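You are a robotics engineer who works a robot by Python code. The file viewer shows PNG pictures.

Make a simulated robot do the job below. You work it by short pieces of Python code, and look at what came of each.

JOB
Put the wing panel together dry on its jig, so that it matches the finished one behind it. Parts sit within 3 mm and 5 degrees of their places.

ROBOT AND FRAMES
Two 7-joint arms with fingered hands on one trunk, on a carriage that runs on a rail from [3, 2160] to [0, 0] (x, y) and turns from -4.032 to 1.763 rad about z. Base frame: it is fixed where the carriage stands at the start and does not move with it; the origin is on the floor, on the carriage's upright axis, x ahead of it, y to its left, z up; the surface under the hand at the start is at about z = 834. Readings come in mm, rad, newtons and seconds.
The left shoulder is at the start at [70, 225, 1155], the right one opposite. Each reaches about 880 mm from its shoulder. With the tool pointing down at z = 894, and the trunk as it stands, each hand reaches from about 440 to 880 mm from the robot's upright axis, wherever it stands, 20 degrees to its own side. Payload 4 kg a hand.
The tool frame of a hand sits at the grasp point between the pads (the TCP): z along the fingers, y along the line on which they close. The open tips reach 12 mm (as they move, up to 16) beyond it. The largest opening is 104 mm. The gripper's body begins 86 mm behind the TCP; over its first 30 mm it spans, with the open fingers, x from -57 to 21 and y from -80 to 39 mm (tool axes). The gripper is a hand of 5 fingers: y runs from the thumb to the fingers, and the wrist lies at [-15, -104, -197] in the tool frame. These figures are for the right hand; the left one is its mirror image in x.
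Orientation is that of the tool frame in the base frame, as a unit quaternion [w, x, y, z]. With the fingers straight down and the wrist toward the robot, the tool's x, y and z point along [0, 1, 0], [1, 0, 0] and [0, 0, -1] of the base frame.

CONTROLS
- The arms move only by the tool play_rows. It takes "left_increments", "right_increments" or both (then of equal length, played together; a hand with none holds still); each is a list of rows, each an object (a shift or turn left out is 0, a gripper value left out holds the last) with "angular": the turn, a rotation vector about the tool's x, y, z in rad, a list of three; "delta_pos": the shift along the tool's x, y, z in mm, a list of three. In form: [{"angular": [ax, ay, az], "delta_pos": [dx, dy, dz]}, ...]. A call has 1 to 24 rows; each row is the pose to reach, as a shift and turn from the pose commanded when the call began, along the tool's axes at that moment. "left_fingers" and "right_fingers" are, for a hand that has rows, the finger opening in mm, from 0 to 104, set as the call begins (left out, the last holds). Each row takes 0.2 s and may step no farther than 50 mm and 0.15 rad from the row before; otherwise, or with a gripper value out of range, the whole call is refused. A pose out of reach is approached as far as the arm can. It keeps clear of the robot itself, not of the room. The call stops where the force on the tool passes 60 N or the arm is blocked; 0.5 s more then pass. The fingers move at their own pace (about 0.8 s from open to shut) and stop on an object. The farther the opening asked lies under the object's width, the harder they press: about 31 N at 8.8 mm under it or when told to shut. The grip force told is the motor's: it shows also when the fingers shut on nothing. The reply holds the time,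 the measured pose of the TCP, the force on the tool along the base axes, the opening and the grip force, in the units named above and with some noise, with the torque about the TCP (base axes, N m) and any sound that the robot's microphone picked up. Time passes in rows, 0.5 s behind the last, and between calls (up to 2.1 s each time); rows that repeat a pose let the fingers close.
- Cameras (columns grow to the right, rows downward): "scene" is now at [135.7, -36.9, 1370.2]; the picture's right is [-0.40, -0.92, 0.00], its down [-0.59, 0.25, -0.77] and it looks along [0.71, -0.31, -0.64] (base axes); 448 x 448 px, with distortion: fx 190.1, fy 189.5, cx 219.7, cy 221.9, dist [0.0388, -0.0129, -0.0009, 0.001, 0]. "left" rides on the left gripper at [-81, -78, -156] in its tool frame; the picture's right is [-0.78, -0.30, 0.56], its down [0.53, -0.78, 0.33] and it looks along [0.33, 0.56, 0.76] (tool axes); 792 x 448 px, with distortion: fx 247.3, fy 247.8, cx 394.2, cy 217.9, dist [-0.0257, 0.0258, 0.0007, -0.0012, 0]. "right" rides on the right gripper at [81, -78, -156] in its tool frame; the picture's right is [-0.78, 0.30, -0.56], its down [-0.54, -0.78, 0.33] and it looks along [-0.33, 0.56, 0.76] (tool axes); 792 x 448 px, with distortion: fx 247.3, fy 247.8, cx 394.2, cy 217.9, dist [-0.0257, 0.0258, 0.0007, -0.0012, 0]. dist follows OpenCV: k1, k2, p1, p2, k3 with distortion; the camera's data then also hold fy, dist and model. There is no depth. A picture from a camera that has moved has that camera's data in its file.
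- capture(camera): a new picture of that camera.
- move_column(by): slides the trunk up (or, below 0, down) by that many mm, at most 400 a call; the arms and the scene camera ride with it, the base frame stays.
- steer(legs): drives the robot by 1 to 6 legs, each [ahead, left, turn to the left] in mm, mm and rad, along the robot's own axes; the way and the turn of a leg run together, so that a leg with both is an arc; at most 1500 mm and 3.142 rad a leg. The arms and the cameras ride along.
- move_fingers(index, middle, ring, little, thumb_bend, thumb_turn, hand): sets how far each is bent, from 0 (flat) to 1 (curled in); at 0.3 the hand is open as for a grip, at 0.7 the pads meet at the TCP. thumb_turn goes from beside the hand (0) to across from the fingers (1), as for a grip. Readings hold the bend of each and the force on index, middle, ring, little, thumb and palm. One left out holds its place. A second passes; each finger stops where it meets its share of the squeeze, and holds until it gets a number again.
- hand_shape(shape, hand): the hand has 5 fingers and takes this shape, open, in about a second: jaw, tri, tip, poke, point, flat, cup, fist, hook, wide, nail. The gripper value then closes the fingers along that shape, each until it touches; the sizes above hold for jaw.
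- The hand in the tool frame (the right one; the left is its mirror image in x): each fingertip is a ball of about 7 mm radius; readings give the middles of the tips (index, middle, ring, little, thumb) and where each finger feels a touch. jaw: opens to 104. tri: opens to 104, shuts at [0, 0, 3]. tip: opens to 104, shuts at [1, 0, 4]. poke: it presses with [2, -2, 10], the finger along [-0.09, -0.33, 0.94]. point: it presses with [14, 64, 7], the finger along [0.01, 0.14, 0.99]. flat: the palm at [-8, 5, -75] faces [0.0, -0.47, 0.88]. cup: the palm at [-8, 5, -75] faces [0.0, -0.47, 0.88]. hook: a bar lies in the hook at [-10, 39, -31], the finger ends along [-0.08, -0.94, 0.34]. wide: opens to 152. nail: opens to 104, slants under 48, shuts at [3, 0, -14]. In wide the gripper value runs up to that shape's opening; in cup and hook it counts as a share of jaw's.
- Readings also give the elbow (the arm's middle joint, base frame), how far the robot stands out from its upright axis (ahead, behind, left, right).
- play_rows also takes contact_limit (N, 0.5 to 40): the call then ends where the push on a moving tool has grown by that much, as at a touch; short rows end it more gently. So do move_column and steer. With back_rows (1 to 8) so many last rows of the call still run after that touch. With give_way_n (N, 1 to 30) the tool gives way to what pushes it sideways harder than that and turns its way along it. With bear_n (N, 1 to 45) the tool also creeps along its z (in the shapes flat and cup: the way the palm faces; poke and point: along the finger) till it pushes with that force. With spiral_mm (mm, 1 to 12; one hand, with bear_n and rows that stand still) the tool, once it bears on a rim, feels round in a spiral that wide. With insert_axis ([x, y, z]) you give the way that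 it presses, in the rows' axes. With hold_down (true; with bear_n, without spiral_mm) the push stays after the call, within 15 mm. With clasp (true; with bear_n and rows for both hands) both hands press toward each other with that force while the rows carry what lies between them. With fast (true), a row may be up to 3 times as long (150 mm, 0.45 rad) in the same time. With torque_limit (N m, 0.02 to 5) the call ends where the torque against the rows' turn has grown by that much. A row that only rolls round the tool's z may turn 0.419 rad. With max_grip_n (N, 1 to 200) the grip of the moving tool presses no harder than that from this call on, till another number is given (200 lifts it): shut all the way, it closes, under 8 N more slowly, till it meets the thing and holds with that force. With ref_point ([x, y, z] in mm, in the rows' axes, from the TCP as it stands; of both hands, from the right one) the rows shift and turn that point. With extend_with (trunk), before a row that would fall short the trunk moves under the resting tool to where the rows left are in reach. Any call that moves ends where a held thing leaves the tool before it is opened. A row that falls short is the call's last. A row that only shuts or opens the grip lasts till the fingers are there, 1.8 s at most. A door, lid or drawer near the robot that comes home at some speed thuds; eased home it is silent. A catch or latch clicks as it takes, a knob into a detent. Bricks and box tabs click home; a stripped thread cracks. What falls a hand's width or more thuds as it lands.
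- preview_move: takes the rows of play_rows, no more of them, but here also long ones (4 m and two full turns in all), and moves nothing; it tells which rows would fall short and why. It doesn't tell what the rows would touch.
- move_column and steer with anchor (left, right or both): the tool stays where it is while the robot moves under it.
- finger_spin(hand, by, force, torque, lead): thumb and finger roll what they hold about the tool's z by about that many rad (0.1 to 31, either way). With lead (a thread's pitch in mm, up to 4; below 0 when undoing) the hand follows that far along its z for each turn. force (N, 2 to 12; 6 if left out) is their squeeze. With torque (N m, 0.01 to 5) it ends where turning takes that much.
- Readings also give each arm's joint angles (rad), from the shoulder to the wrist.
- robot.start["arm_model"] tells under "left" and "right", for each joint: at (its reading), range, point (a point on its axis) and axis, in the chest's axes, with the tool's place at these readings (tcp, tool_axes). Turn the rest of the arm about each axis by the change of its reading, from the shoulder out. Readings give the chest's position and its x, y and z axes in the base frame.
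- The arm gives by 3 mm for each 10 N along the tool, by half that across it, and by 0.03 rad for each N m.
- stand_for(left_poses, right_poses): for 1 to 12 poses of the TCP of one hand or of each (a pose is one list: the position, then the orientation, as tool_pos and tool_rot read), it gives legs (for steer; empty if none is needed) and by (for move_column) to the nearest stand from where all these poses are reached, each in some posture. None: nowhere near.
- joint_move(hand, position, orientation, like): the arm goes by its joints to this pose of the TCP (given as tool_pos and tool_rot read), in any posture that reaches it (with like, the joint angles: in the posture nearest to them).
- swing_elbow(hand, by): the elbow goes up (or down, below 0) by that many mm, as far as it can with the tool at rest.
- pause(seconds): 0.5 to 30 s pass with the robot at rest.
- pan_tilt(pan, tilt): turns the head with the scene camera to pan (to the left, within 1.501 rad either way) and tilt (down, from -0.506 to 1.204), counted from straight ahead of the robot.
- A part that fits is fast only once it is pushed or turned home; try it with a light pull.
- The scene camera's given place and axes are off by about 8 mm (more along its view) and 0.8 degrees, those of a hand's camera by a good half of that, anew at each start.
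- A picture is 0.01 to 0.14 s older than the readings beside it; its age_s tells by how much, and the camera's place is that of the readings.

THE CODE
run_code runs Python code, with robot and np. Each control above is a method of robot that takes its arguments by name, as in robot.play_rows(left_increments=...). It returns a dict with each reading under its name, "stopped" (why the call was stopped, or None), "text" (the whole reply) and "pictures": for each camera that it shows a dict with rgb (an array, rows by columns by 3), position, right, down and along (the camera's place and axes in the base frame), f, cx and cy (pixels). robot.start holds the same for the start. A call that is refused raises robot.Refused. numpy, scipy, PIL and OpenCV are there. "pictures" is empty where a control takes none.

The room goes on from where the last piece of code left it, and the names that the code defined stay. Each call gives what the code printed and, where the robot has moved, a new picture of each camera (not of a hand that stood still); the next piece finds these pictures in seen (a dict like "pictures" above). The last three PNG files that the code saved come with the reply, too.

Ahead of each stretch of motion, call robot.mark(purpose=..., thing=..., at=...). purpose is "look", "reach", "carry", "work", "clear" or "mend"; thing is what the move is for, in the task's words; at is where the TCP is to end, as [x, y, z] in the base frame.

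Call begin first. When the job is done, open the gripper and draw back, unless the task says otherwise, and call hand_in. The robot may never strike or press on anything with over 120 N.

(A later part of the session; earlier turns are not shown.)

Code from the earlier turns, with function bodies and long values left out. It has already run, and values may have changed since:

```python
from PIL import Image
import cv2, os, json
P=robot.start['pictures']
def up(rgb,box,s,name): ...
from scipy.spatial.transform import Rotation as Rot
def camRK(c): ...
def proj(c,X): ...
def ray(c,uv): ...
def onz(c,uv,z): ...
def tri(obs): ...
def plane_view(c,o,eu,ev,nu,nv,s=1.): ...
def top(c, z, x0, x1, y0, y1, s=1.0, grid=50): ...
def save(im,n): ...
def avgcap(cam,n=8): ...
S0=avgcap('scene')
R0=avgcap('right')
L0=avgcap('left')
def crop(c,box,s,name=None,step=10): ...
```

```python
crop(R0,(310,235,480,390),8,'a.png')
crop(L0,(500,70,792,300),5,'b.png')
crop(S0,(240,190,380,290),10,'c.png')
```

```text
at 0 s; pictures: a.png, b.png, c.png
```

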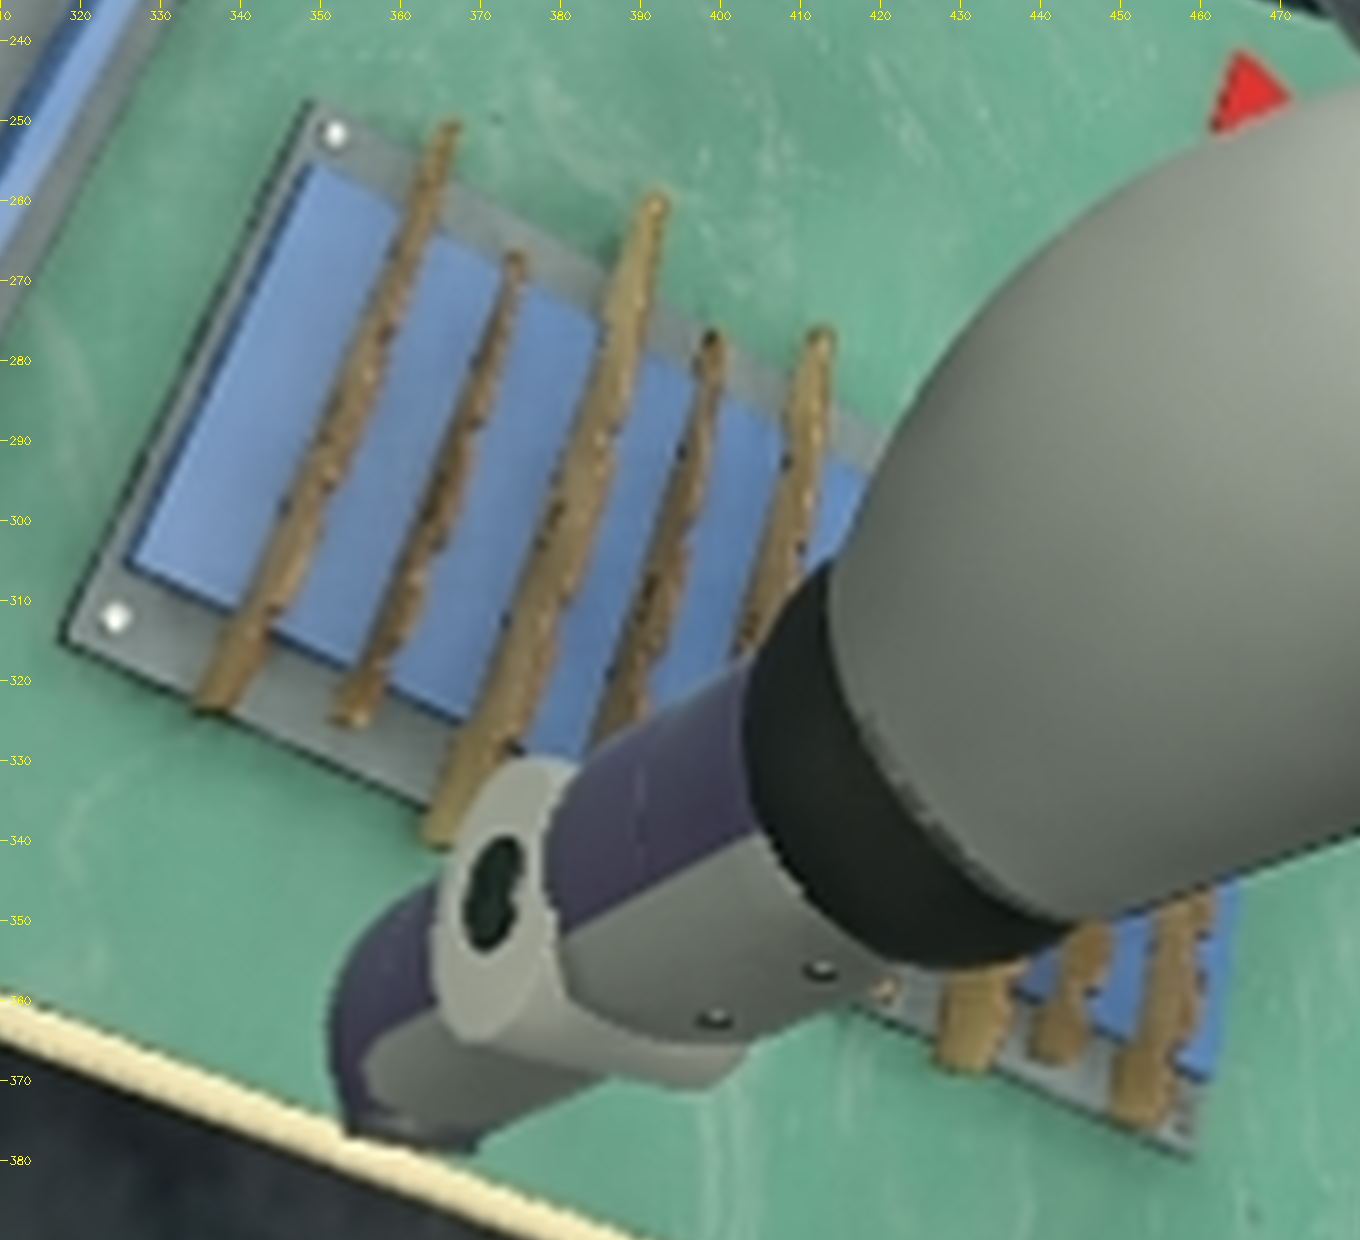

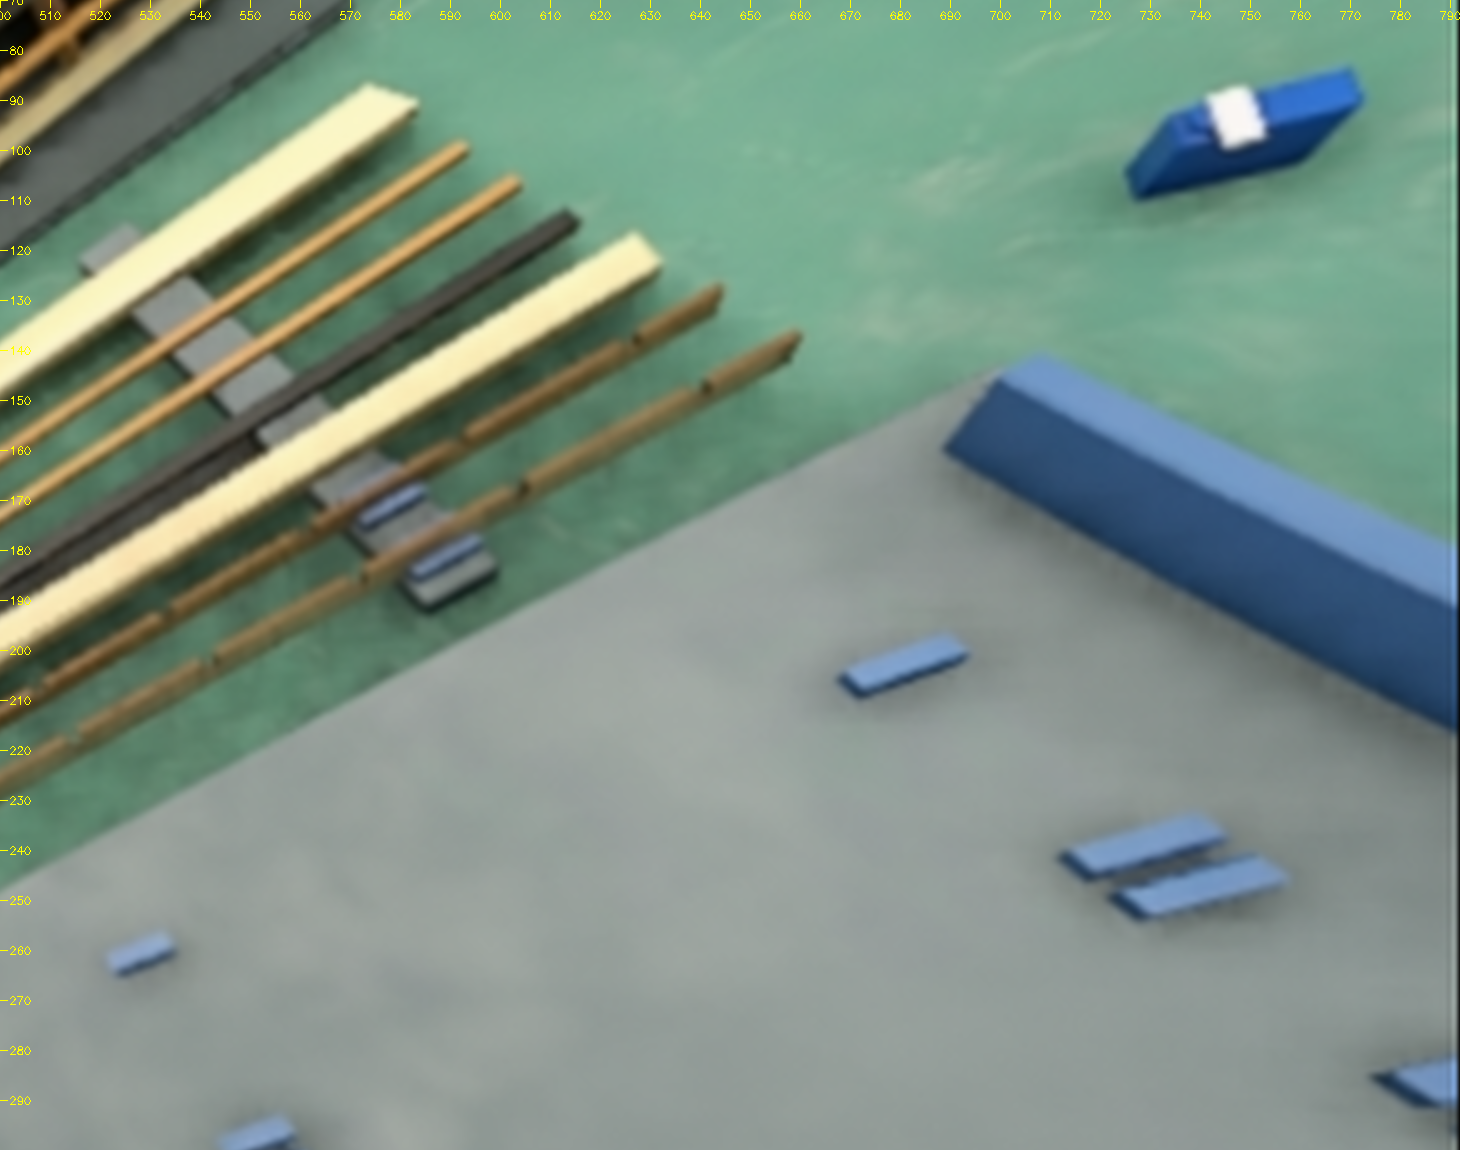

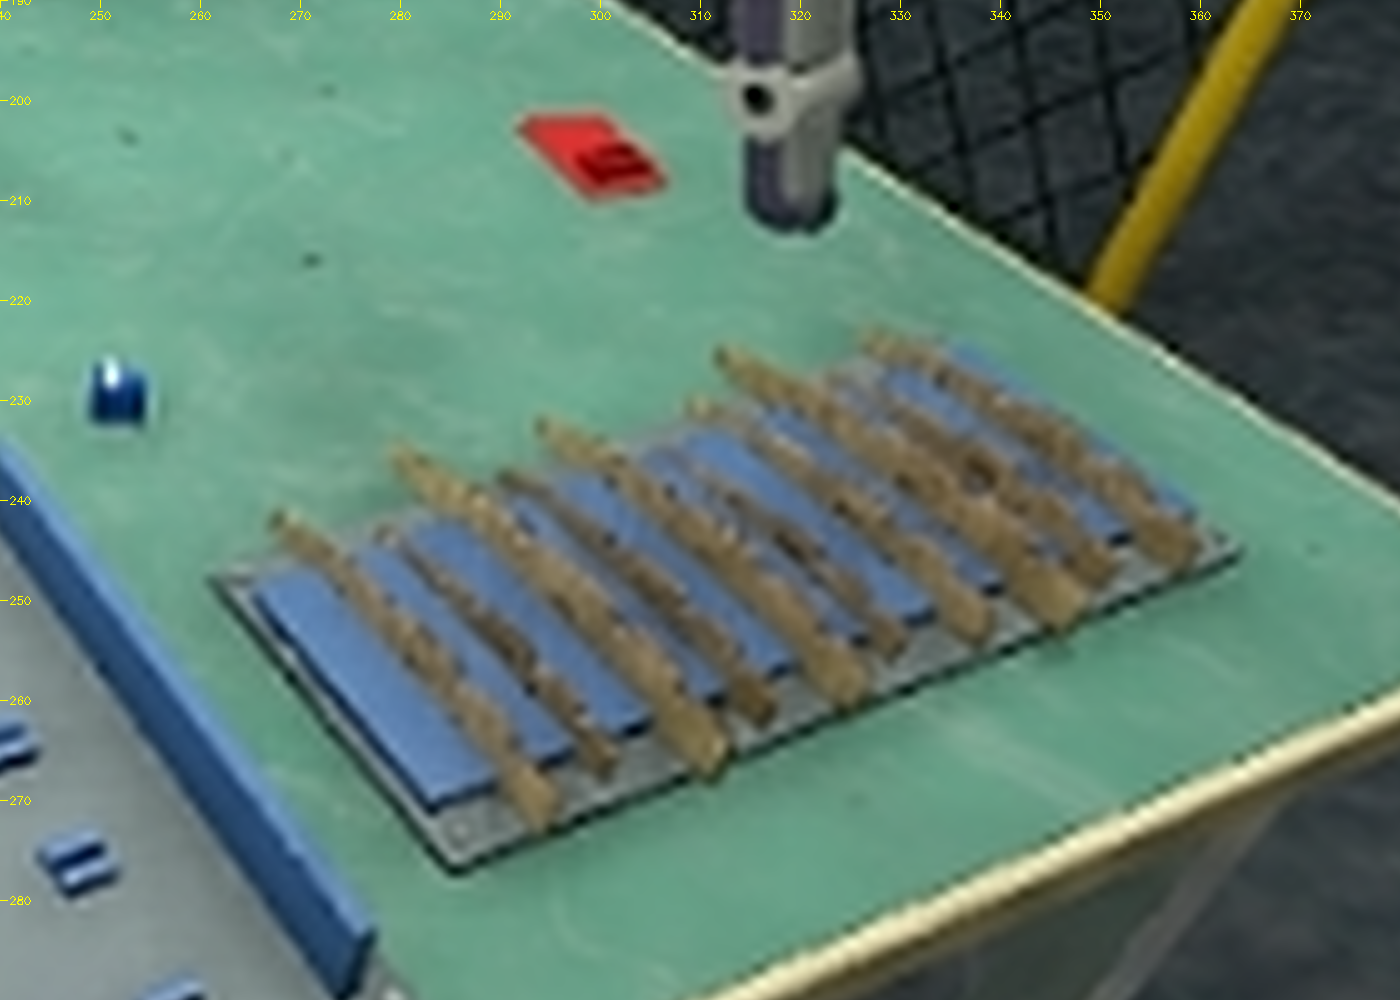

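```python
def blobs(c,z,x0,x1,y0,y1,s=4):
    im=top(c,z,x0,x1,y0,y1,s,0).astype(float)
    m=((im[...,2]-im[...,0])>35)&(im[...,2]>150)
    n,lab,st,ce=cv2.connectedComponentsWithStats(m.astype(np.uint8))
    out=[]
    for i in range(1,n):
        a=st[i,4]/s/s
        if 40<a<400:
            X=np.array([x1-ce[i,1]/s,y1-ce[i,0]/s,z])
            out.append((X.round(1),round(a),(st[i,2]/s,st[i,3]/s),proj(c,X).round(2)))
    return out
for c in [R0,L0,S0]:
    for b in blobs(c,840,340,615,-320,180): print(b)
    print()
a=top(R0,840,340,700,-350,0,4,20); save(a,'a.png')
a=top(L0,840,340,700,-350,0,4,20); save(a,'b.png')
```

```text
(array([591.9, 137.8, 840. ]), 135, (np.float64(21.0), np.float64(8.5)), array([68.44, 42.23]))
(array([573.6, -66.9, 840. ]), 145, (np.float64(21.0), np.float64(8.75)), array([210.5 , 141.22]))
(array([ 555.1, -272.4,  840. ]), 154, (np.float64(22.0), np.float64(8.75)), array([305.88, 210.32]))
(array([519. , 134.2, 840. ]), 43, (np.float64(10.75), np.float64(7.0)), array([ 5.38, 60.82]))
(array([508.1, -64.4, 840. ]), 140, (np.float64(20.75), np.float64(8.25)), array([180.72, 163.76]))
(array([496.1, -63.4, 840. ]), 120, (np.float64(20.75), np.float64(8.25)), array([174.24, 168.13]))
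(array([ 496.6, -269.9,  840. ]), 140, (np.float64(21.75), np.float64(7.75)), array([289.7 , 232.68]))
(array([ 484.7, -269.5,  840. ]), 132, (np.float64(21.25), np.float64(8.0)), array([286.2 , 237.67]))
(array([ 440.4, -269.8,  840. ]), 134, (np.float64(21.0), np.float64(7.25)), array([273.15, 257.93]))
(array([439.9, -64.2, 840. ]), 137, (np.float64(21.25), np.float64(7.0)), array([144.29, 192.96]))
(array([428.1, -64.2, 840. ]), 124, (np.float64(20.75), np.float64(7.75)), array([137.05, 198.68]))
(array([ 428.5, -270. ,  840. ]), 126, (np.float64(21.5), np.float64(7.25)), array([269.44, 263.81]))
(array([ 377.9, -270.4,  840. ]), 147, (np.float64(21.0), np.float64(8.25)), array([252.12, 290.69]))
(array([369.2, -64.6, 840. ]), 128, (np.float64(20.75), np.float64(7.5)), array([ 95.42, 231.02]))

(array([591.3, 123.5, 840. ]), 112, (np.float64(20.25), np.float64(7.5)), array([426.07, 300.01]))
(array([571.9, -80.5, 840. ]), 111, (np.float64(20.0), np.float64(7.25)), array([527.8, 260.3]))
(array([ 553.3, -284.9,  840. ]), 141, (np.float64(21.5), np.float64(8.5)), array([680.69, 202.04]))
(array([519. , 125.4, 840. ]), 103, (np.float64(19.25), np.float64(6.25)), array([439.28, 337.54]))
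(array([506.9, -78.2, 840. ]), 121, (np.float64(20.5), np.float64(7.0)), array([550.89, 297.25]))
(array([506.9, 122.2, 840. ]), 61, (np.float64(11.75), np.float64(6.25)), array([443.34, 343.78]))
(array([495.3, -77.5, 840. ]), 121, (np.float64(20.0), np.float64(7.25)), array([555.37, 304.71]))
(array([ 495.2, -282.5,  840. ]), 134, (np.float64(21.25), np.float64(7.5)), array([728.94, 238.36]))
(array([ 483.3, -281.9,  840. ]), 130, (np.float64(21.0), np.float64(7.75)), array([740.9 , 247.02]))
(array([439.5, -77.6, 840. ]), 121, (np.float64(20.5), np.float64(6.5)), array([581.84, 343.42]))
(array([439.7, 125.2, 840. ]), 94, (np.float64(18.75), np.float64(6.0)), array([457.83, 386.57]))
(array([427.6, -77.7, 840. ]), 123, (np.float64(20.5), np.float64(7.0)), array([588.32, 352.77]))
(array([427.7, 125.9, 840. ]), 101, (np.float64(19.5), np.float64(5.75)), array([460.61, 395.08]))
(array([369. , -78.4, 840. ]), 136, (np.float64(21.0), np.float64(7.75)), array([626.95, 406.56]))

(array([588.2, 120.6, 840. ]), 124, (np.float64(19.25), np.float64(8.5)), array([117.74, 279.52]))
(array([569.3, -74.3, 840. ]), 147, (np.float64(20.0), np.float64(10.0)), array([179.81, 264.02]))
(array([ 551., -269.,  840.]), 159, (np.float64(20.75), np.float64(11.0)), array([232.87, 250.81]))
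(array([519.4, 122.4, 840. ]), 120, (np.float64(19.0), np.float64(8.25)), array([117.36, 298.61]))
(array([507.1, -71.6, 840. ]), 136, (np.float64(21.25), np.float64(8.5)), array([183.74, 278.69]))
(array([507.2, 122.7, 840. ]), 78, (np.float64(18.5), np.float64(5.75)), array([117.29, 302.36]))
(array([ 490.3, -267.6,  840. ]), 223, (np.float64(21.25), np.float64(19.75)), array([240.34, 263.06]))
(array([495.1, -71.8, 840. ]), 70, (np.float64(18.0), np.float64(5.25)), array([184.8, 281.7]))
(array([443.7, 123.4, 840. ]), 126, (np.float64(20.75), np.float64(7.5)), array([117.25, 323.93]))
(array([442.8, -71.5, 840. ]), 118, (np.float64(20.25), np.float64(7.75)), array([189.35, 296.03]))
(array([ 442.5, -266.1,  840. ]), 138, (np.float64(21.0), np.float64(8.5)), array([246.86, 274.  ]))
(array([431.8, 123.6, 840. ]), 94, (np.float64(20.0), np.float64(6.25)), array([117.2 , 328.41]))
(array([431.1, -71.7, 840. ]), 96, (np.float64(20.0), np.float64(5.75)), array([190.55, 299.47]))
(array([ 430.4, -266.9,  840. ]), 77, (np.float64(19.25), np.float64(6.0)), array([248.95, 276.85]))
(array([ 383.3, -267. ,  840. ]), 130, (np.float64(20.0), np.float64(7.75)), array([256.85, 289.08]))
(array([376.1, -72. , 840. ]), 133, (np.float64(20.5), np.float64(8.0)), array([196.47, 317.29]))
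(array([368.9, 123.5, 840. ]), 121, (np.float64(19.5), np.float64(7.5)), array([117.5 , 354.86]))
at 0 s; pictures: a.png, b.png
```

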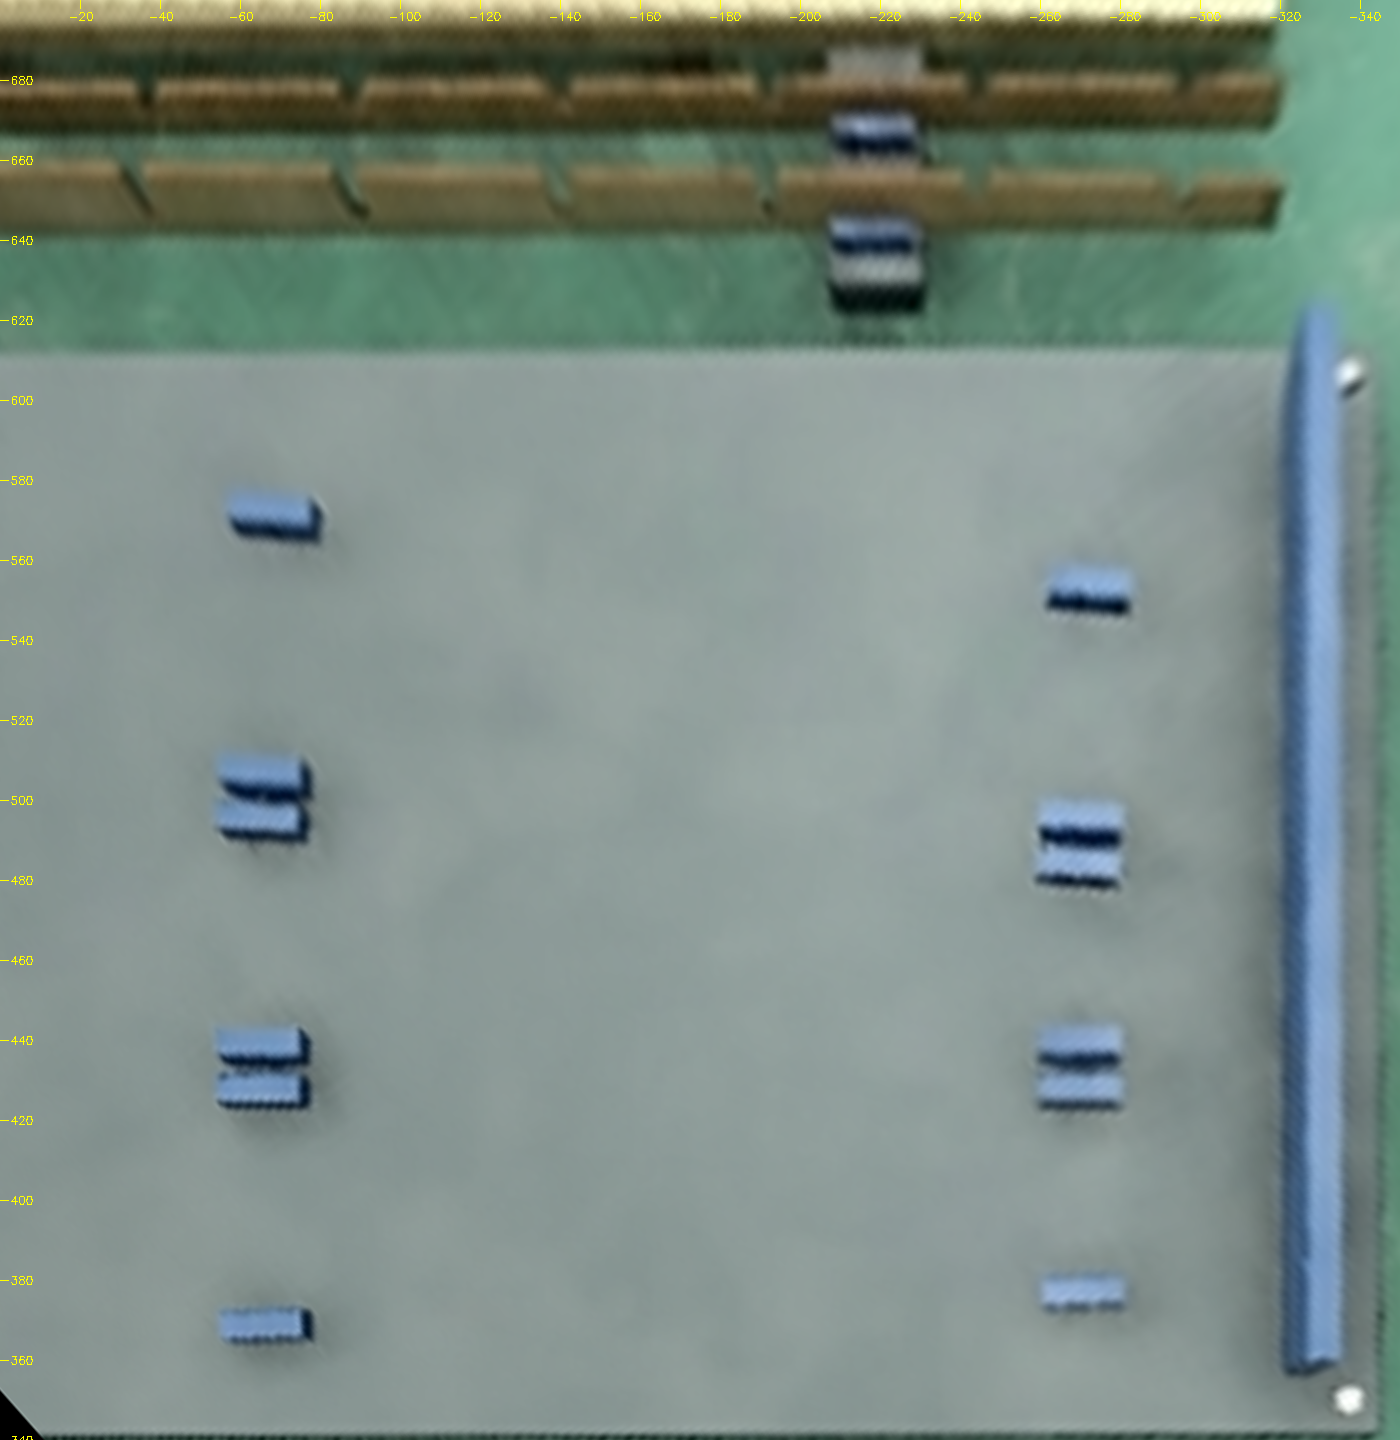

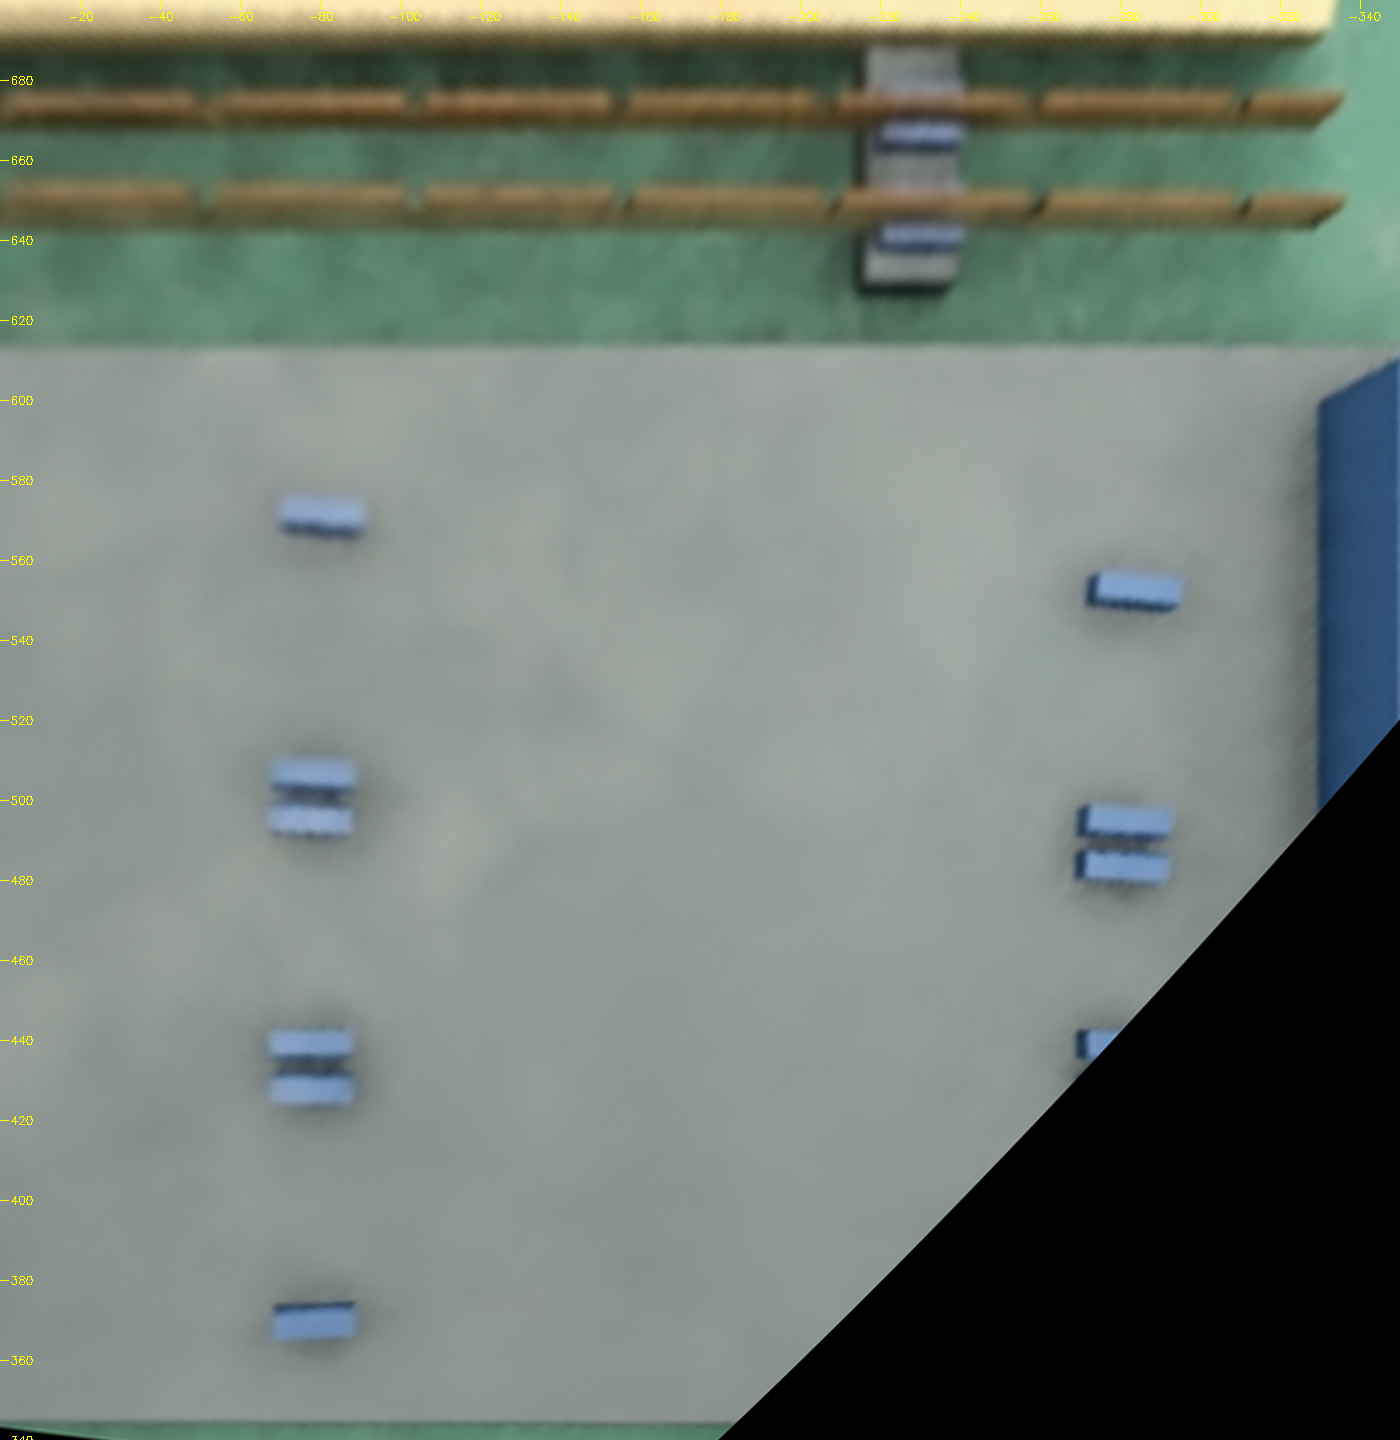

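```python
rs=[robot.capture(camera='right') for i in range(10)]
print(rs[0].keys()); print(rs[0]['text'])
for r in rs:
    p=r['pictures']['right']
    print(r.get('clock'),r.get('right_tool_pos'),r.get('right_tool_rot'),p['position'],p['right'],p['along'],p['age_s'])
d=rs[0]['pictures']['right']['rgb'].astype(float)-rs[1]['pictures']['right']['rgb']
print(d.std(), d.mean())
import time
print(os.cpu_count())
import importlib
for m in ['mujoco','torch','jax','numba','skimage','matplotlib','sklearn']:
    print(m, importlib.util.find_spec(m) is not None)
```

```text
dict_keys(['stopped', 'text', 'taken', 'pictures'])
taken
None None None [ 314.1 -251.7 1323.7] [ 0.2972 -0.775   0.5577] [ 0.5559 -0.3345 -0.761 ] 0.076
None None None [ 314.1 -251.7 1323.7] [ 0.2972 -0.775   0.5577] [ 0.5559 -0.3345 -0.761 ] 0.076
None None None [ 314.1 -251.7 1323.7] [ 0.2972 -0.775   0.5577] [ 0.5559 -0.3345 -0.761 ] 0.076
None None None [ 314.1 -251.7 1323.7] [ 0.2972 -0.775   0.5577] [ 0.5559 -0.3345 -0.761 ] 0.076
None None None [ 314.1 -251.7 1323.7] [ 0.2972 -0.775   0.5577] [ 0.5559 -0.3345 -0.761 ] 0.076
None None None [ 314.1 -251.7 1323.7] [ 0.2972 -0.775   0.5577] [ 0.5559 -0.3345 -0.761 ] 0.076
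None None None [ 314.1 -251.7 1323.7] [ 0.2972 -0.775   0.5577] [ 0.5559 -0.3345 -0.761 ] 0.076
None None None [ 314.1 -251.7 1323.7] [ 0.2972 -0.775   0.5577] [ 0.5559 -0.3345 -0.761 ] 0.076
None None None [ 314.1 -251.7 1323.7] [ 0.2972 -0.775   0.5577] [ 0.5559 -0.3345 -0.761 ] 0.076
None None None [ 314.1 -251.7 1323.7] [ 0.2972 -0.775   0.5577] [ 0.5559 -0.3345 -0.761 ] 0.076
10.28847588958684 -21.063460122053872
2
mujoco True
torch False
jax False
numba False
skimage False
matplotlib False
sklearn False
at 0 s; pictures: none, as the robot has not moved
```

```python
BL=tri([(S0,(99,237))  ,(S0,(99,237.0001))]) if False else None
print('BR',tri([(S0,(218.5,208)),(R0,(380,142)),(L0,(570,70))]))
print('TL',tri([(S0,(76.5,171.5)),(L0,(293,138))]))
print('TR',tri([(S0,(207.5,152.5)),(R0,(447.5,54.5))]))
print('TE tip outer',tri([(S0,(206,168.5)),(R0,(421.5,73.5))]))
print('str1 tip',tri([(R0,(389.5,117)),(L0,(550,46))]))
print('str2 tip',tri([(R0,(402,99.5)),(L0,(539,17))]))
print('LE tip',tri([(R0,(384,123)),(L0,(552,57))]))
for nm,a,b in [('rack TE',(368,148),(578,88)),('rack s2',(363,156),(593.5,99.5))]:
    print(nm,tri([(R0,a),(L0,b)]))
def boardview(c,ang,off,s=2.5,x0=850,z0=830):
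    a=np.radians(ang); ev=np.array([np.cos(a),0,np.sin(a)]); n=np.array([-np.sin(a),0,np.cos(a)])
    o=np.array([x0,230,z0])+ev*290+n*off
    return plane_view(c,o,[0,-1,0],-ev,600,300,s)
save(boardview(L0,50,15),'a.png');save(boardview(R0,50,15),'b.png')
```

```text
BR (array([ 868.92206861, -346.71323513,  821.44590591]), [13.6, 8.2, 10.7])
TL (array([1005.36226086,  198.30167136, 1051.86128596]), [10.4, 10.4])
TR (array([ 979.57672328, -337.71953181, 1065.2392008 ]), [12.3, 12.3])
TE tip outer (array([ 961.21772859, -318.69415194,  997.84799651]), [12.2, 12.2])
str1 tip (array([ 864.60762635, -315.75325496,  921.16661757]), [0.8, 0.8])
str2 tip (array([ 886.31997787, -313.93290544,  968.69922466]), [0.9, 0.9])
LE tip (array([ 859.01221989, -314.5636901 ,  900.62782624]), [1.5, 1.5])
rack TE (array([ 795.55023353, -318.11544625,  858.1329834 ]), [3.6, 3.6])
rack s2 (array([ 754.63727915, -315.61925187,  863.22469897]), [1.7, 1.7])
at 0 s; pictures: a.png, b.png
```

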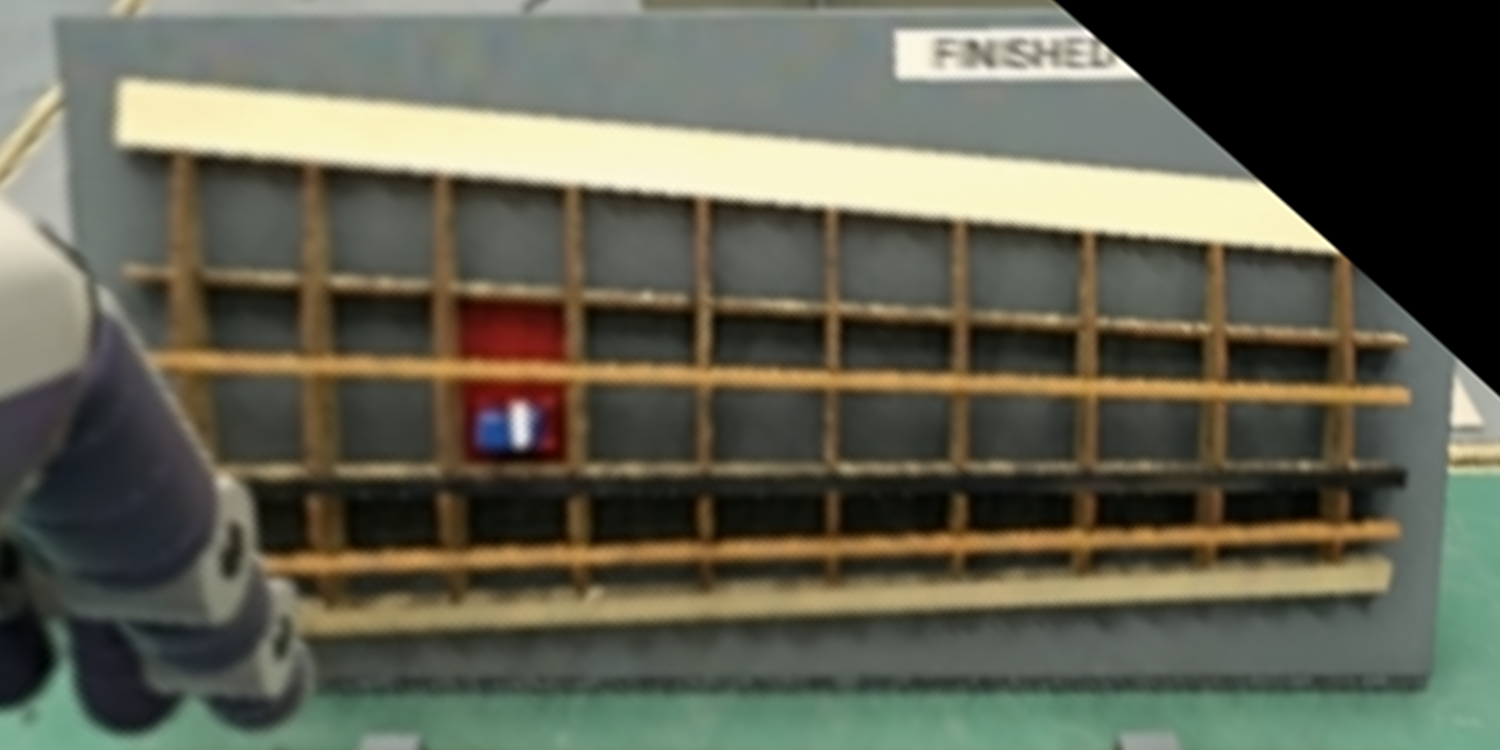

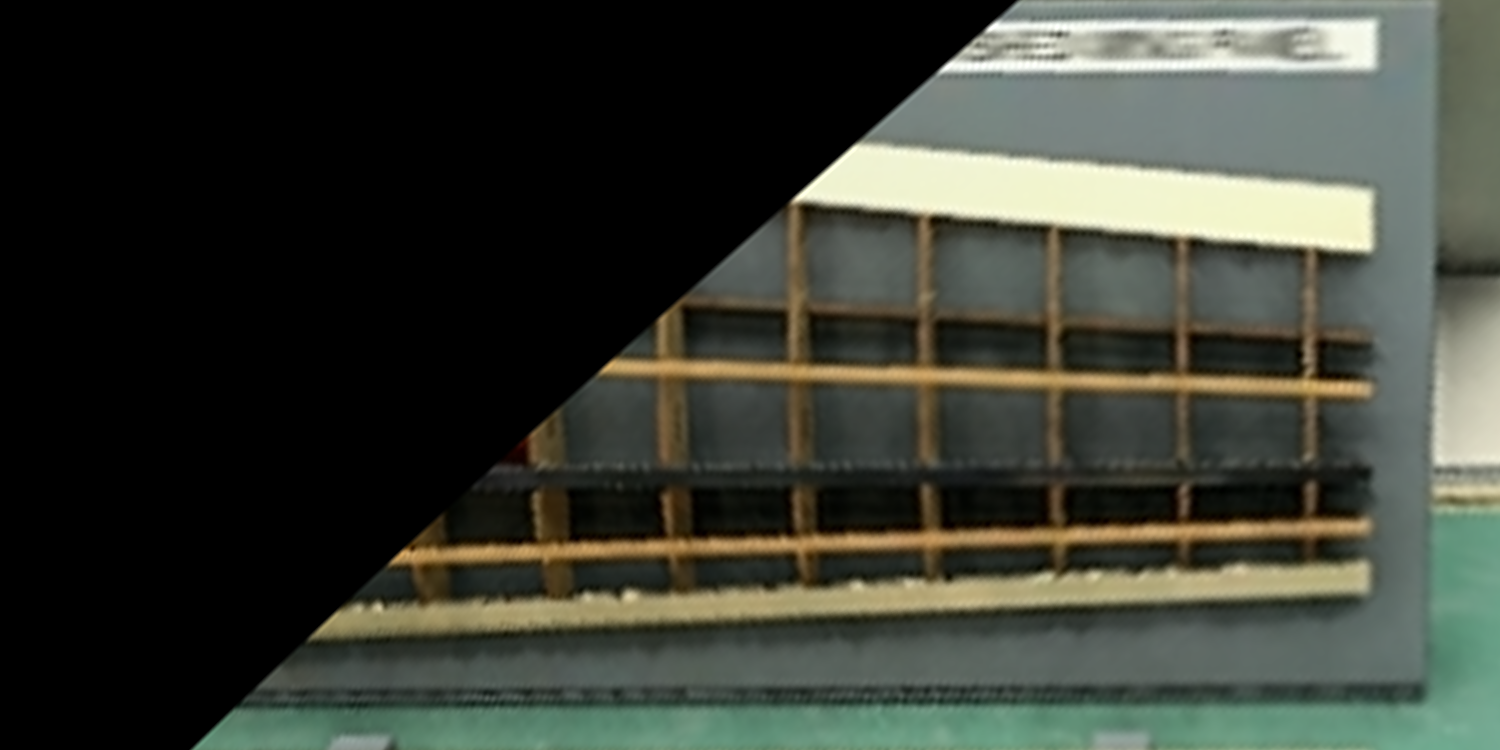

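```python
def q2R(q): return Rot.from_quat([q[1],q[2],q[3],q[0]]).as_matrix()
def R2q(R):
    q=Rot.from_matrix(R).as_quat(); return [float(q[3]),float(q[0]),float(q[1]),float(q[2])]
RD=np.array([[0,1,0],[1,0,0],[0,0,-1.]]).T
def rv(v): return Rot.from_rotvec(np.asarray(v,float)).as_matrix()
def ori(yaw=0,ry=0,rx=0):  # degrees about base z, then base y, base x
    return rv([np.radians(rx),0,0])@rv([0,np.radians(ry),0])@rv([0,0,np.radians(yaw)])@RD
last=robot.start
cmd={h:[np.array(last[h+'_tool_pos'],float),RD.copy()] for h in ['left','right']}
cmd['left'][0]=np.array([539.,-1.,1155.7]); cmd['right'][0]=np.array([391.2,-332.,1167.])
LOG=[]
def meas(h,r=None):
    r=r or last
    return np.array(r[h+'_tool_pos'],float),q2R(r[h+'_tool_rot'])
def dense(h,wps,rad=25):
    # polyline with rounded corners -> dense poses
    P=[cmd[h][0]]+[np.asarray(w[0],float) for w in wps]
    Rs=[cmd[h][1]]+[w[1] for w in wps]
    pts=[];rot=[]
    for i in range(len(P)-1):
        d=Rot.from_matrix(Rs[i+1]@Rs[i].T).as_rotvec()
        for t in np.linspace(0,1,200,endpoint=False):
            pts.append(P[i]+(P[i+1]-P[i])*t); rot.append(rv(d*t)@Rs[i])
    pts.append(P[-1]);rot.append(Rs[-1]); pts=np.array(pts)
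    for i in range(1,len(P)-1):
        l0=np.linalg.norm(P[i]-P[i-1]);l1=np.linalg.norm(P[i+1]-P[i])
        if min(l0,l1)<1e-3: continue
        r=min(rad,l0*.45,l1*.45); k0=int(200*r/l0);k1=int(200*r/l1)
        if k0<1 or k1<1: continue
        a=pts[200*i-k0].copy();b=pts[200*i+k1].copy()
        for k in range(-k0,k1+1):
            t=0.5+0.5*(k/k0 if k<0 else k/k1)
            pts[200*i+k]=(1-t)**2*a+2*t*(1-t)*P[i]+t*t*b
    return pts,rot
def path(h,wps,step,astep,rad):
    pts,rot=dense(h,wps,rad)
    Rr=Rot.from_matrix(np.array(rot))
    da=(Rr[1:]*Rr[:-1].inv()).magnitude(); dp=np.linalg.norm(np.diff(pts,axis=0),axis=1)
    s=np.r_[0,np.cumsum(np.maximum(dp/step,da/astep)+1e-9)]
    return pts,Rr,s
def prof(n,ease):
    v=np.ones(n)
    if ease and n>=4:
        v[0]=.5;v[-1]=.3;v[-2]=.65
        if n>=8: v[0]=.35;v[1]=.75;v[-1]=.2;v[-2]=.5;v[-3]=.8
    return v
def mkrows(tg,step=42,astep=0.13,n=None,ease=True,hold=0,rad=25):
    pa={h:path(h,w,step,astep,rad) for h,w in tg.items()}
    S=max(p[2][-1] for p in pa.values())
    if n is None:
        n=1
        while prof(n,ease).sum()<S-1e-6: n+=1
    v=prof(n,ease); f=np.cumsum(v)/v.sum()
    rows={};poses={}
    from scipy.spatial.transform import Slerp
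    for h,(pts,Rr,s) in pa.items():
        p0,R0_=cmd[h]; rows[h]=[];poses[h]=[]
        sl=Slerp(s,Rr)
        for t in list(f)+[1.]*hold:
            ss=min(t*s[-1],s[-1])
            p=np.array([np.interp(ss,s,pts[:,k]) for k in range(3)]);R=sl(ss).as_matrix()
            rows[h].append({'delta_pos':[float(x) for x in R0_.T@(p-p0)],'angular':[float(x) for x in Rot.from_matrix(R0_.T@R).as_rotvec()]})
            poses[h].append((p,R))
    return rows,poses
def norm_t(t,h):
    if t is None: return None
    if isinstance(t,tuple): t=[t]
    return [(np.asarray(w[0],float),cmd[h][1] if w[1] is None else w[1]) for w in t]
def show(r,hands=('left','right'),fing=False):
    print('t',r.get('clock'),'stopped:',r.get('stopped'))
    for h in hands:
        p,R=meas(h,r); e=Rot.from_matrix(R@cmd[h][1].T).as_rotvec()
        print(' ',h,'pos',p,'err',(p-cmd[h][0]).round(1),'rerr(mrad)',(e*1000).round(1),'F',r[h+'_ft_force'],'T',r[h+'_torque'],'gap',r[h+'_finger_gap'],'grip',r[h+'_grip_force'])
        if fing: print('    ff',r[h+'_finger forces'],'tips',r[h+'_fingertips'])
    ex=[k for k in r if k not in robot.start and k not in ('pictures',)]
    for k in ex: print('  ',k,':',r[k])
def prev(L=None,R=None,**kw):
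    tg={h:norm_t(t,h) for h,t in [('left',L),('right',R)] if t is not None}
    rows,poses=mkrows(tg,**kw)
    r=robot.preview_move(**{h+'_increments':rows[h] for h in rows})
    print(len(list(rows.values())[0]),'rows:',r['text'])
def go(L=None,R=None,lf=None,rf=None,step=42,astep=0.13,n=None,ease=True,hold=0,rad=25,fing=False,quiet=False,**kw):
    global last
    tg={h:norm_t(t,h) for h,t in [('left',L),('right',R)] if t is not None}
    rows,poses=mkrows(tg,step,astep,n,ease,hold,rad)
    a={h+'_increments':rows[h] for h in rows}
    if lf is not None: a['left_fingers']=lf
    if rf is not None: a['right_fingers']=rf
    r=robot.play_rows(**a,**kw); last=r; LOG.append((a,kw,{k:v for k,v in r.items() if k!='pictures'}))
    for h in tg:
        if r['stopped'] or 'bear_n' in kw or 'give_way_n' in kw: 
            p,Rm=meas(h,r); cmd[h]=[p,poses[h][-1][1] if np.linalg.norm(Rot.from_matrix(Rm@poses[h][-1][1].T).as_rotvec())<0.03 else Rm]
        else: cmd[h]=[poses[h][-1][0].copy(),poses[h][-1][1].copy()]
    if not quiet: show(r,list(tg),fing)
    return r
VIEWS={}
def keep(name,cam,n=6,r=None):
    c=avgcap(cam,n); c['cam']=cam; c['rd']={k:v for k,v in (r or last).items() if k!='pictures'}
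    VIEWS[name]=c; return c
for nm,c,cam in [('S0',S0,'scene'),('R0',R0,'right'),('L0',L0,'left')]:
    c['cam']=cam;c['rd']={k:v for k,v in robot.start.items() if k!='pictures'};VIEWS[nm]=c
prev(L=([700,190,1010],ori(-40,-15)),R=([690,-370,1000],ori(55,-15)))
```

```text
11 rows: left hand would fall short: row 10, 11 (row 10: joint 7 at its end (1 is at the shoulder); short by 6.0 mm and 0.017 rad; another posture of the arm reaches the last pose; with extend_with the robot looks for a place from which the rows are in reach)
right hand would fall short: row 5, 6, 7, 8, 9, 10, 11 (row 5: joint 7 at its end (1 is at the shoulder); short by 6.0 mm and 0.017 rad; another posture of the arm reaches the last pose; with extend_with the robot looks for a place from which the rows are in reach)
left fingertips at the last pose, as now bent (base frame): [[740.0, 149.0, 1017.0], [751.0, 161.0, 1019.0], [761.0, 174.0, 1026.0], [764.0, 187.0, 1046.0], [656.0, 228.0, 996.0]]
right fingertips at the last pose, as now bent (base frame): [[718.0, -319.0, 1005.0], [732.0, -328.0, 1007.0], [745.0, -338.0, 1015.0], [750.0, -348.0, 1036.0], [658.0, -418.0, 989.0]]
at 0 s; pictures: scene
```

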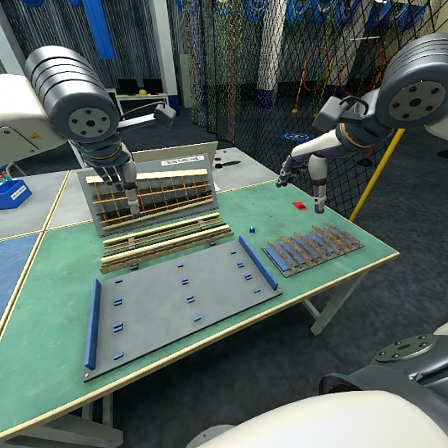

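```python
from scipy.optimize import least_squares
AM=robot.start['arm_model']
CH=np.array([0.1,0.3,1154.8])
def fk(h,q,full=False,ch=None):
    m=AM[h]; R=np.eye(3); t=np.zeros(3); pts=[]
    for i in range(7):
        ax=np.array(m['axis'][i],float);ax/=np.linalg.norm(ax);pt=np.array(m['point'][i],float)
        pts.append(R@pt+t)
        Ri=rv(ax*(q[i]-m['at'][i])); t=R@(pt-Ri@pt)+t; R=R@Ri
    c=CH if ch is None else ch
    TA=np.array(m['tool_axes'],float).T; u,s,vt=np.linalg.svd(TA);TA=u@vt
    p=R@np.array(m['tcp'])+t+c
    return (p,R@TA,np.array(pts)+c) if full else (p,R@TA)
def ik(h,p,R,q0,w=0.3,ch=None,qref=None):
    rg=np.array(AM[h]['range']); qref=q0 if qref is None else qref
    def f(q):
        a,B=fk(h,q,ch=ch)
        return np.r_[a-p,200*Rot.from_matrix(B@R.T).as_rotvec(),w*(q-qref)]
    s=least_squares(f,np.clip(q0,rg[:,0]+.02,rg[:,1]-.02),bounds=(rg[:,0]+.01,rg[:,1]-.01))
    return s.x,np.linalg.norm(s.fun[:6])
np.set_printoptions(suppress=True,linewidth=200,precision=3)
qR=np.array(robot.start['right_joint angles']);qL=np.array(robot.start['left_joint angles'])
print(fk('right',qR),fk('left',qL))
def flip(q): return np.r_[q[:4],q[4]+np.pi*(1 if q[4]<0 else -1),-q[5],q[6]+np.pi*(1 if q[6]<0 else -1)]
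for nm,q0 in [('same',qR),('flip',flip(qR))]:
    print(nm)
    for p,yw in [((645,-255,850),0),((434,-255,850),0),((800,-255,850),0),((380,-255,850),0),((460,-720,850),90),((460,-430,850),90),((470,-300,850),90),((470,150,850),90),((460,-720,850),-90),((460,-430,850),-90),((470,-300,850),-90),((470,150,850),-90)]:
        q,e=ik('right',np.array(p,float),ori(yw),q0); print(p,yw,q.round(2),round(e,1),fk('right',q,True)[2][3].round())
print('left')
for nm,q0 in [('same',qL),('flip',flip(qL))]:
    for p,yw in [((645,110,850),0),((434,110,850),0),((800,110,850),0),((380,110,850),0),((470,110,850),-90),((470,110,850),90)]:
        q,e=ik('left',np.array(p,float),ori(yw),q0); print(nm,p,yw,q.round(2),round(e,1),fk('left',q,True)[2][3].round())
```

```text
(array([ 390.829, -331.658, 1167.075]), array([[-0.001,  1.   ,  0.002],
       [ 1.   ,  0.001, -0.   ],
       [-0.   ,  0.002, -1.   ]])) (array([ 539.237,    0.028, 1154.977]), array([[-0.002,  1.   , -0.001],
       [ 1.   ,  0.002, -0.   ],
       [-0.   , -0.001, -1.   ]]))
same
(645, -255, 850) 0 [ 0.75  0.65 -0.65  1.62 -2.54  1.32 -2.59] 0.0 [ 271. -422.  963.]
(434, -255, 850) 0 [ 0.21  1.   -0.44  2.38 -2.6   1.43 -2.26] 0.0 [ 127. -507.  973.]
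(800, -255, 850) 0 [ 1.16  0.29 -0.72  0.67 -2.49  1.01 -2.94] 0.0 [ 378. -311. 1036.]
(380, -255, 850) 0 [-0.08  0.88 -0.17  2.5  -2.65  1.51 -2.39] 7.8 [  71. -484.  934.]
(460, -720, 850) 90 [-1.14  2.15 -0.27  0.72 -2.85 -1.38 -2.64] 68.9 [ 245. -511. 1213.]
(460, -430, 850) 90 [-0.93  2.44 -0.21  1.45 -2.81 -1.05 -2.46] 0.0 [ 289. -446. 1293.]
(470, -300, 850) 90 [-0.91  2.56 -0.02  1.7  -2.79 -0.77 -2.31] 0.0 [ 306. -413. 1313.]
(470, 150, 850) 90 [-1.14  2.56  0.88  2.13 -1.76  0.11 -2.99] 174.0 [ 341. -400. 1265.]
(460, -720, 850) -90 [ 0.38  1.22 -0.28  1.29 -2.55  1.48 -1.72] 0.0 [ 133. -542. 1049.]
(460, -430, 850) -90 [ 0.78  1.12 -0.95  1.95 -2.42  2.   -0.96] 0.0 [ 193. -524. 1048.]
(470, -300, 850) -90 [ 1.34  0.87 -1.62  1.96 -2.09  2.   -0.5 ] 0.0 [ 299. -471. 1100.]
(470, 150, 850) -90 [-1.14  2.56  1.04  2.16 -1.54  0.97 -0.14] 264.5 [ 341. -398. 1267.]
flip
(645, -255, 850) 0 [ 0.75  0.65 -0.65  1.62  0.6  -1.32  0.56] 0.0 [ 271. -422.  963.]
(434, -255, 850) 0 [-1.09  2.05  0.57  2.38  0.53 -0.96  1.69] 0.0 [ 226. -521. 1218.]
(800, -255, 850) 0 [ 1.16  0.29 -0.73  0.67  0.65 -1.01  0.2 ] 0.0 [ 378. -311. 1036.]
(380, -255, 850) 0 [-0.05  0.98 -0.24  2.5   0.51 -1.46  0.85] 7.9 [  80. -505.  961.]
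(460, -720, 850) 90 [ 1.24  1.   -0.58  0.12  1.23 -1.81 -2.47] 47.6 [ 258. -505. 1109.]
(460, -430, 850) 90 [ 0.41  1.03 -0.19  1.45  1.69 -1.72 -1.47] 0.0 [ 159. -514.  999.]
(470, -300, 850) 90 [ 0.48  0.91 -0.34  1.7   1.61 -1.59 -1.15] 0.0 [ 185. -489.  973.]
(470, 150, 850) 90 [ 0.89  0.05 -1.01  1.52  1.07 -1.34 -0.43] 0.0 [ 341. -223.  948.]
(460, -720, 850) -90 [ 0.38  1.22 -0.28  1.29  0.59 -1.48  1.42] 0.0 [ 133. -542. 1049.]
(460, -430, 850) -90 [ 0.78  1.12 -0.95  1.95  0.72 -2.    2.18] 0.0 [ 193. -524. 1048.]
(470, -300, 850) -90 [ 1.34  0.87 -1.62  1.96  1.05 -2.    2.65] 0.0 [ 299. -471. 1100.]
(470, 150, 850) -90 [-1.14  2.56  1.04  2.16  1.61 -0.97  2.99] 264.5 [ 341. -398. 1267.]
left
same (645, 110, 850) 0 [ 1.45  0.55 -1.72  1.58 -2.31  1.1  -1.87] 0.0 [ 368.  386. 1115.]
same (434, 110, 850) 0 [ 1.41  0.74 -1.81  2.33 -2.55  1.48 -1.42] 0.0 [ 330.  440. 1107.]
same (800, 110, 850) 0 [ 1.41  0.13 -1.6   0.6  -1.99  0.85 -2.51] 0.0 [ 405.  250. 1099.]
same (380, 110, 850) 0 [ 1.38  0.73 -1.86  2.48 -2.62  1.6  -1.3 ] 0.0 [ 331.  437. 1098.]
same (470, 110, 850) -90 [ 2.03  0.59 -2.56  2.07 -1.92  0.13 -2.99] 50.0 [ 336.  406. 1267.]
same (470, 110, 850) 90 [ 1.47  0.32 -1.78  1.74 -1.79  2.   -0.13] 0.0 [ 397.  313. 1118.]
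flip (645, 110, 850) 0 [ 1.45  0.55 -1.72  1.58  0.83 -1.1   1.27] 0.0 [ 368.  386. 1115.]
flip (434, 110, 850) 0 [ 1.4   0.74 -1.81  2.33  0.59 -1.48  1.72] 0.0 [ 330.  440. 1106.]
flip (800, 110, 850) 0 [ 1.41  0.13 -1.6   0.6   1.15 -0.85  0.64] 0.0 [ 405.  250. 1099.]
flip (380, 110, 850) 0 [ 1.38  0.73 -1.86  2.48  0.52 -1.6   1.84] 0.0 [ 331.  437. 1098.]
flip (470, 110, 850) -90 [ 1.13  0.85 -1.33  1.85  1.68 -1.04 -0.71] 0.0 [ 289.  468. 1058.]
flip (470, 110, 850) 90 [ 1.47  0.32 -1.77  1.74  1.35 -2.    2.99] 2.6 [ 397.  314. 1117.]
at 0 s; pictures: none, as the robot has not moved
```

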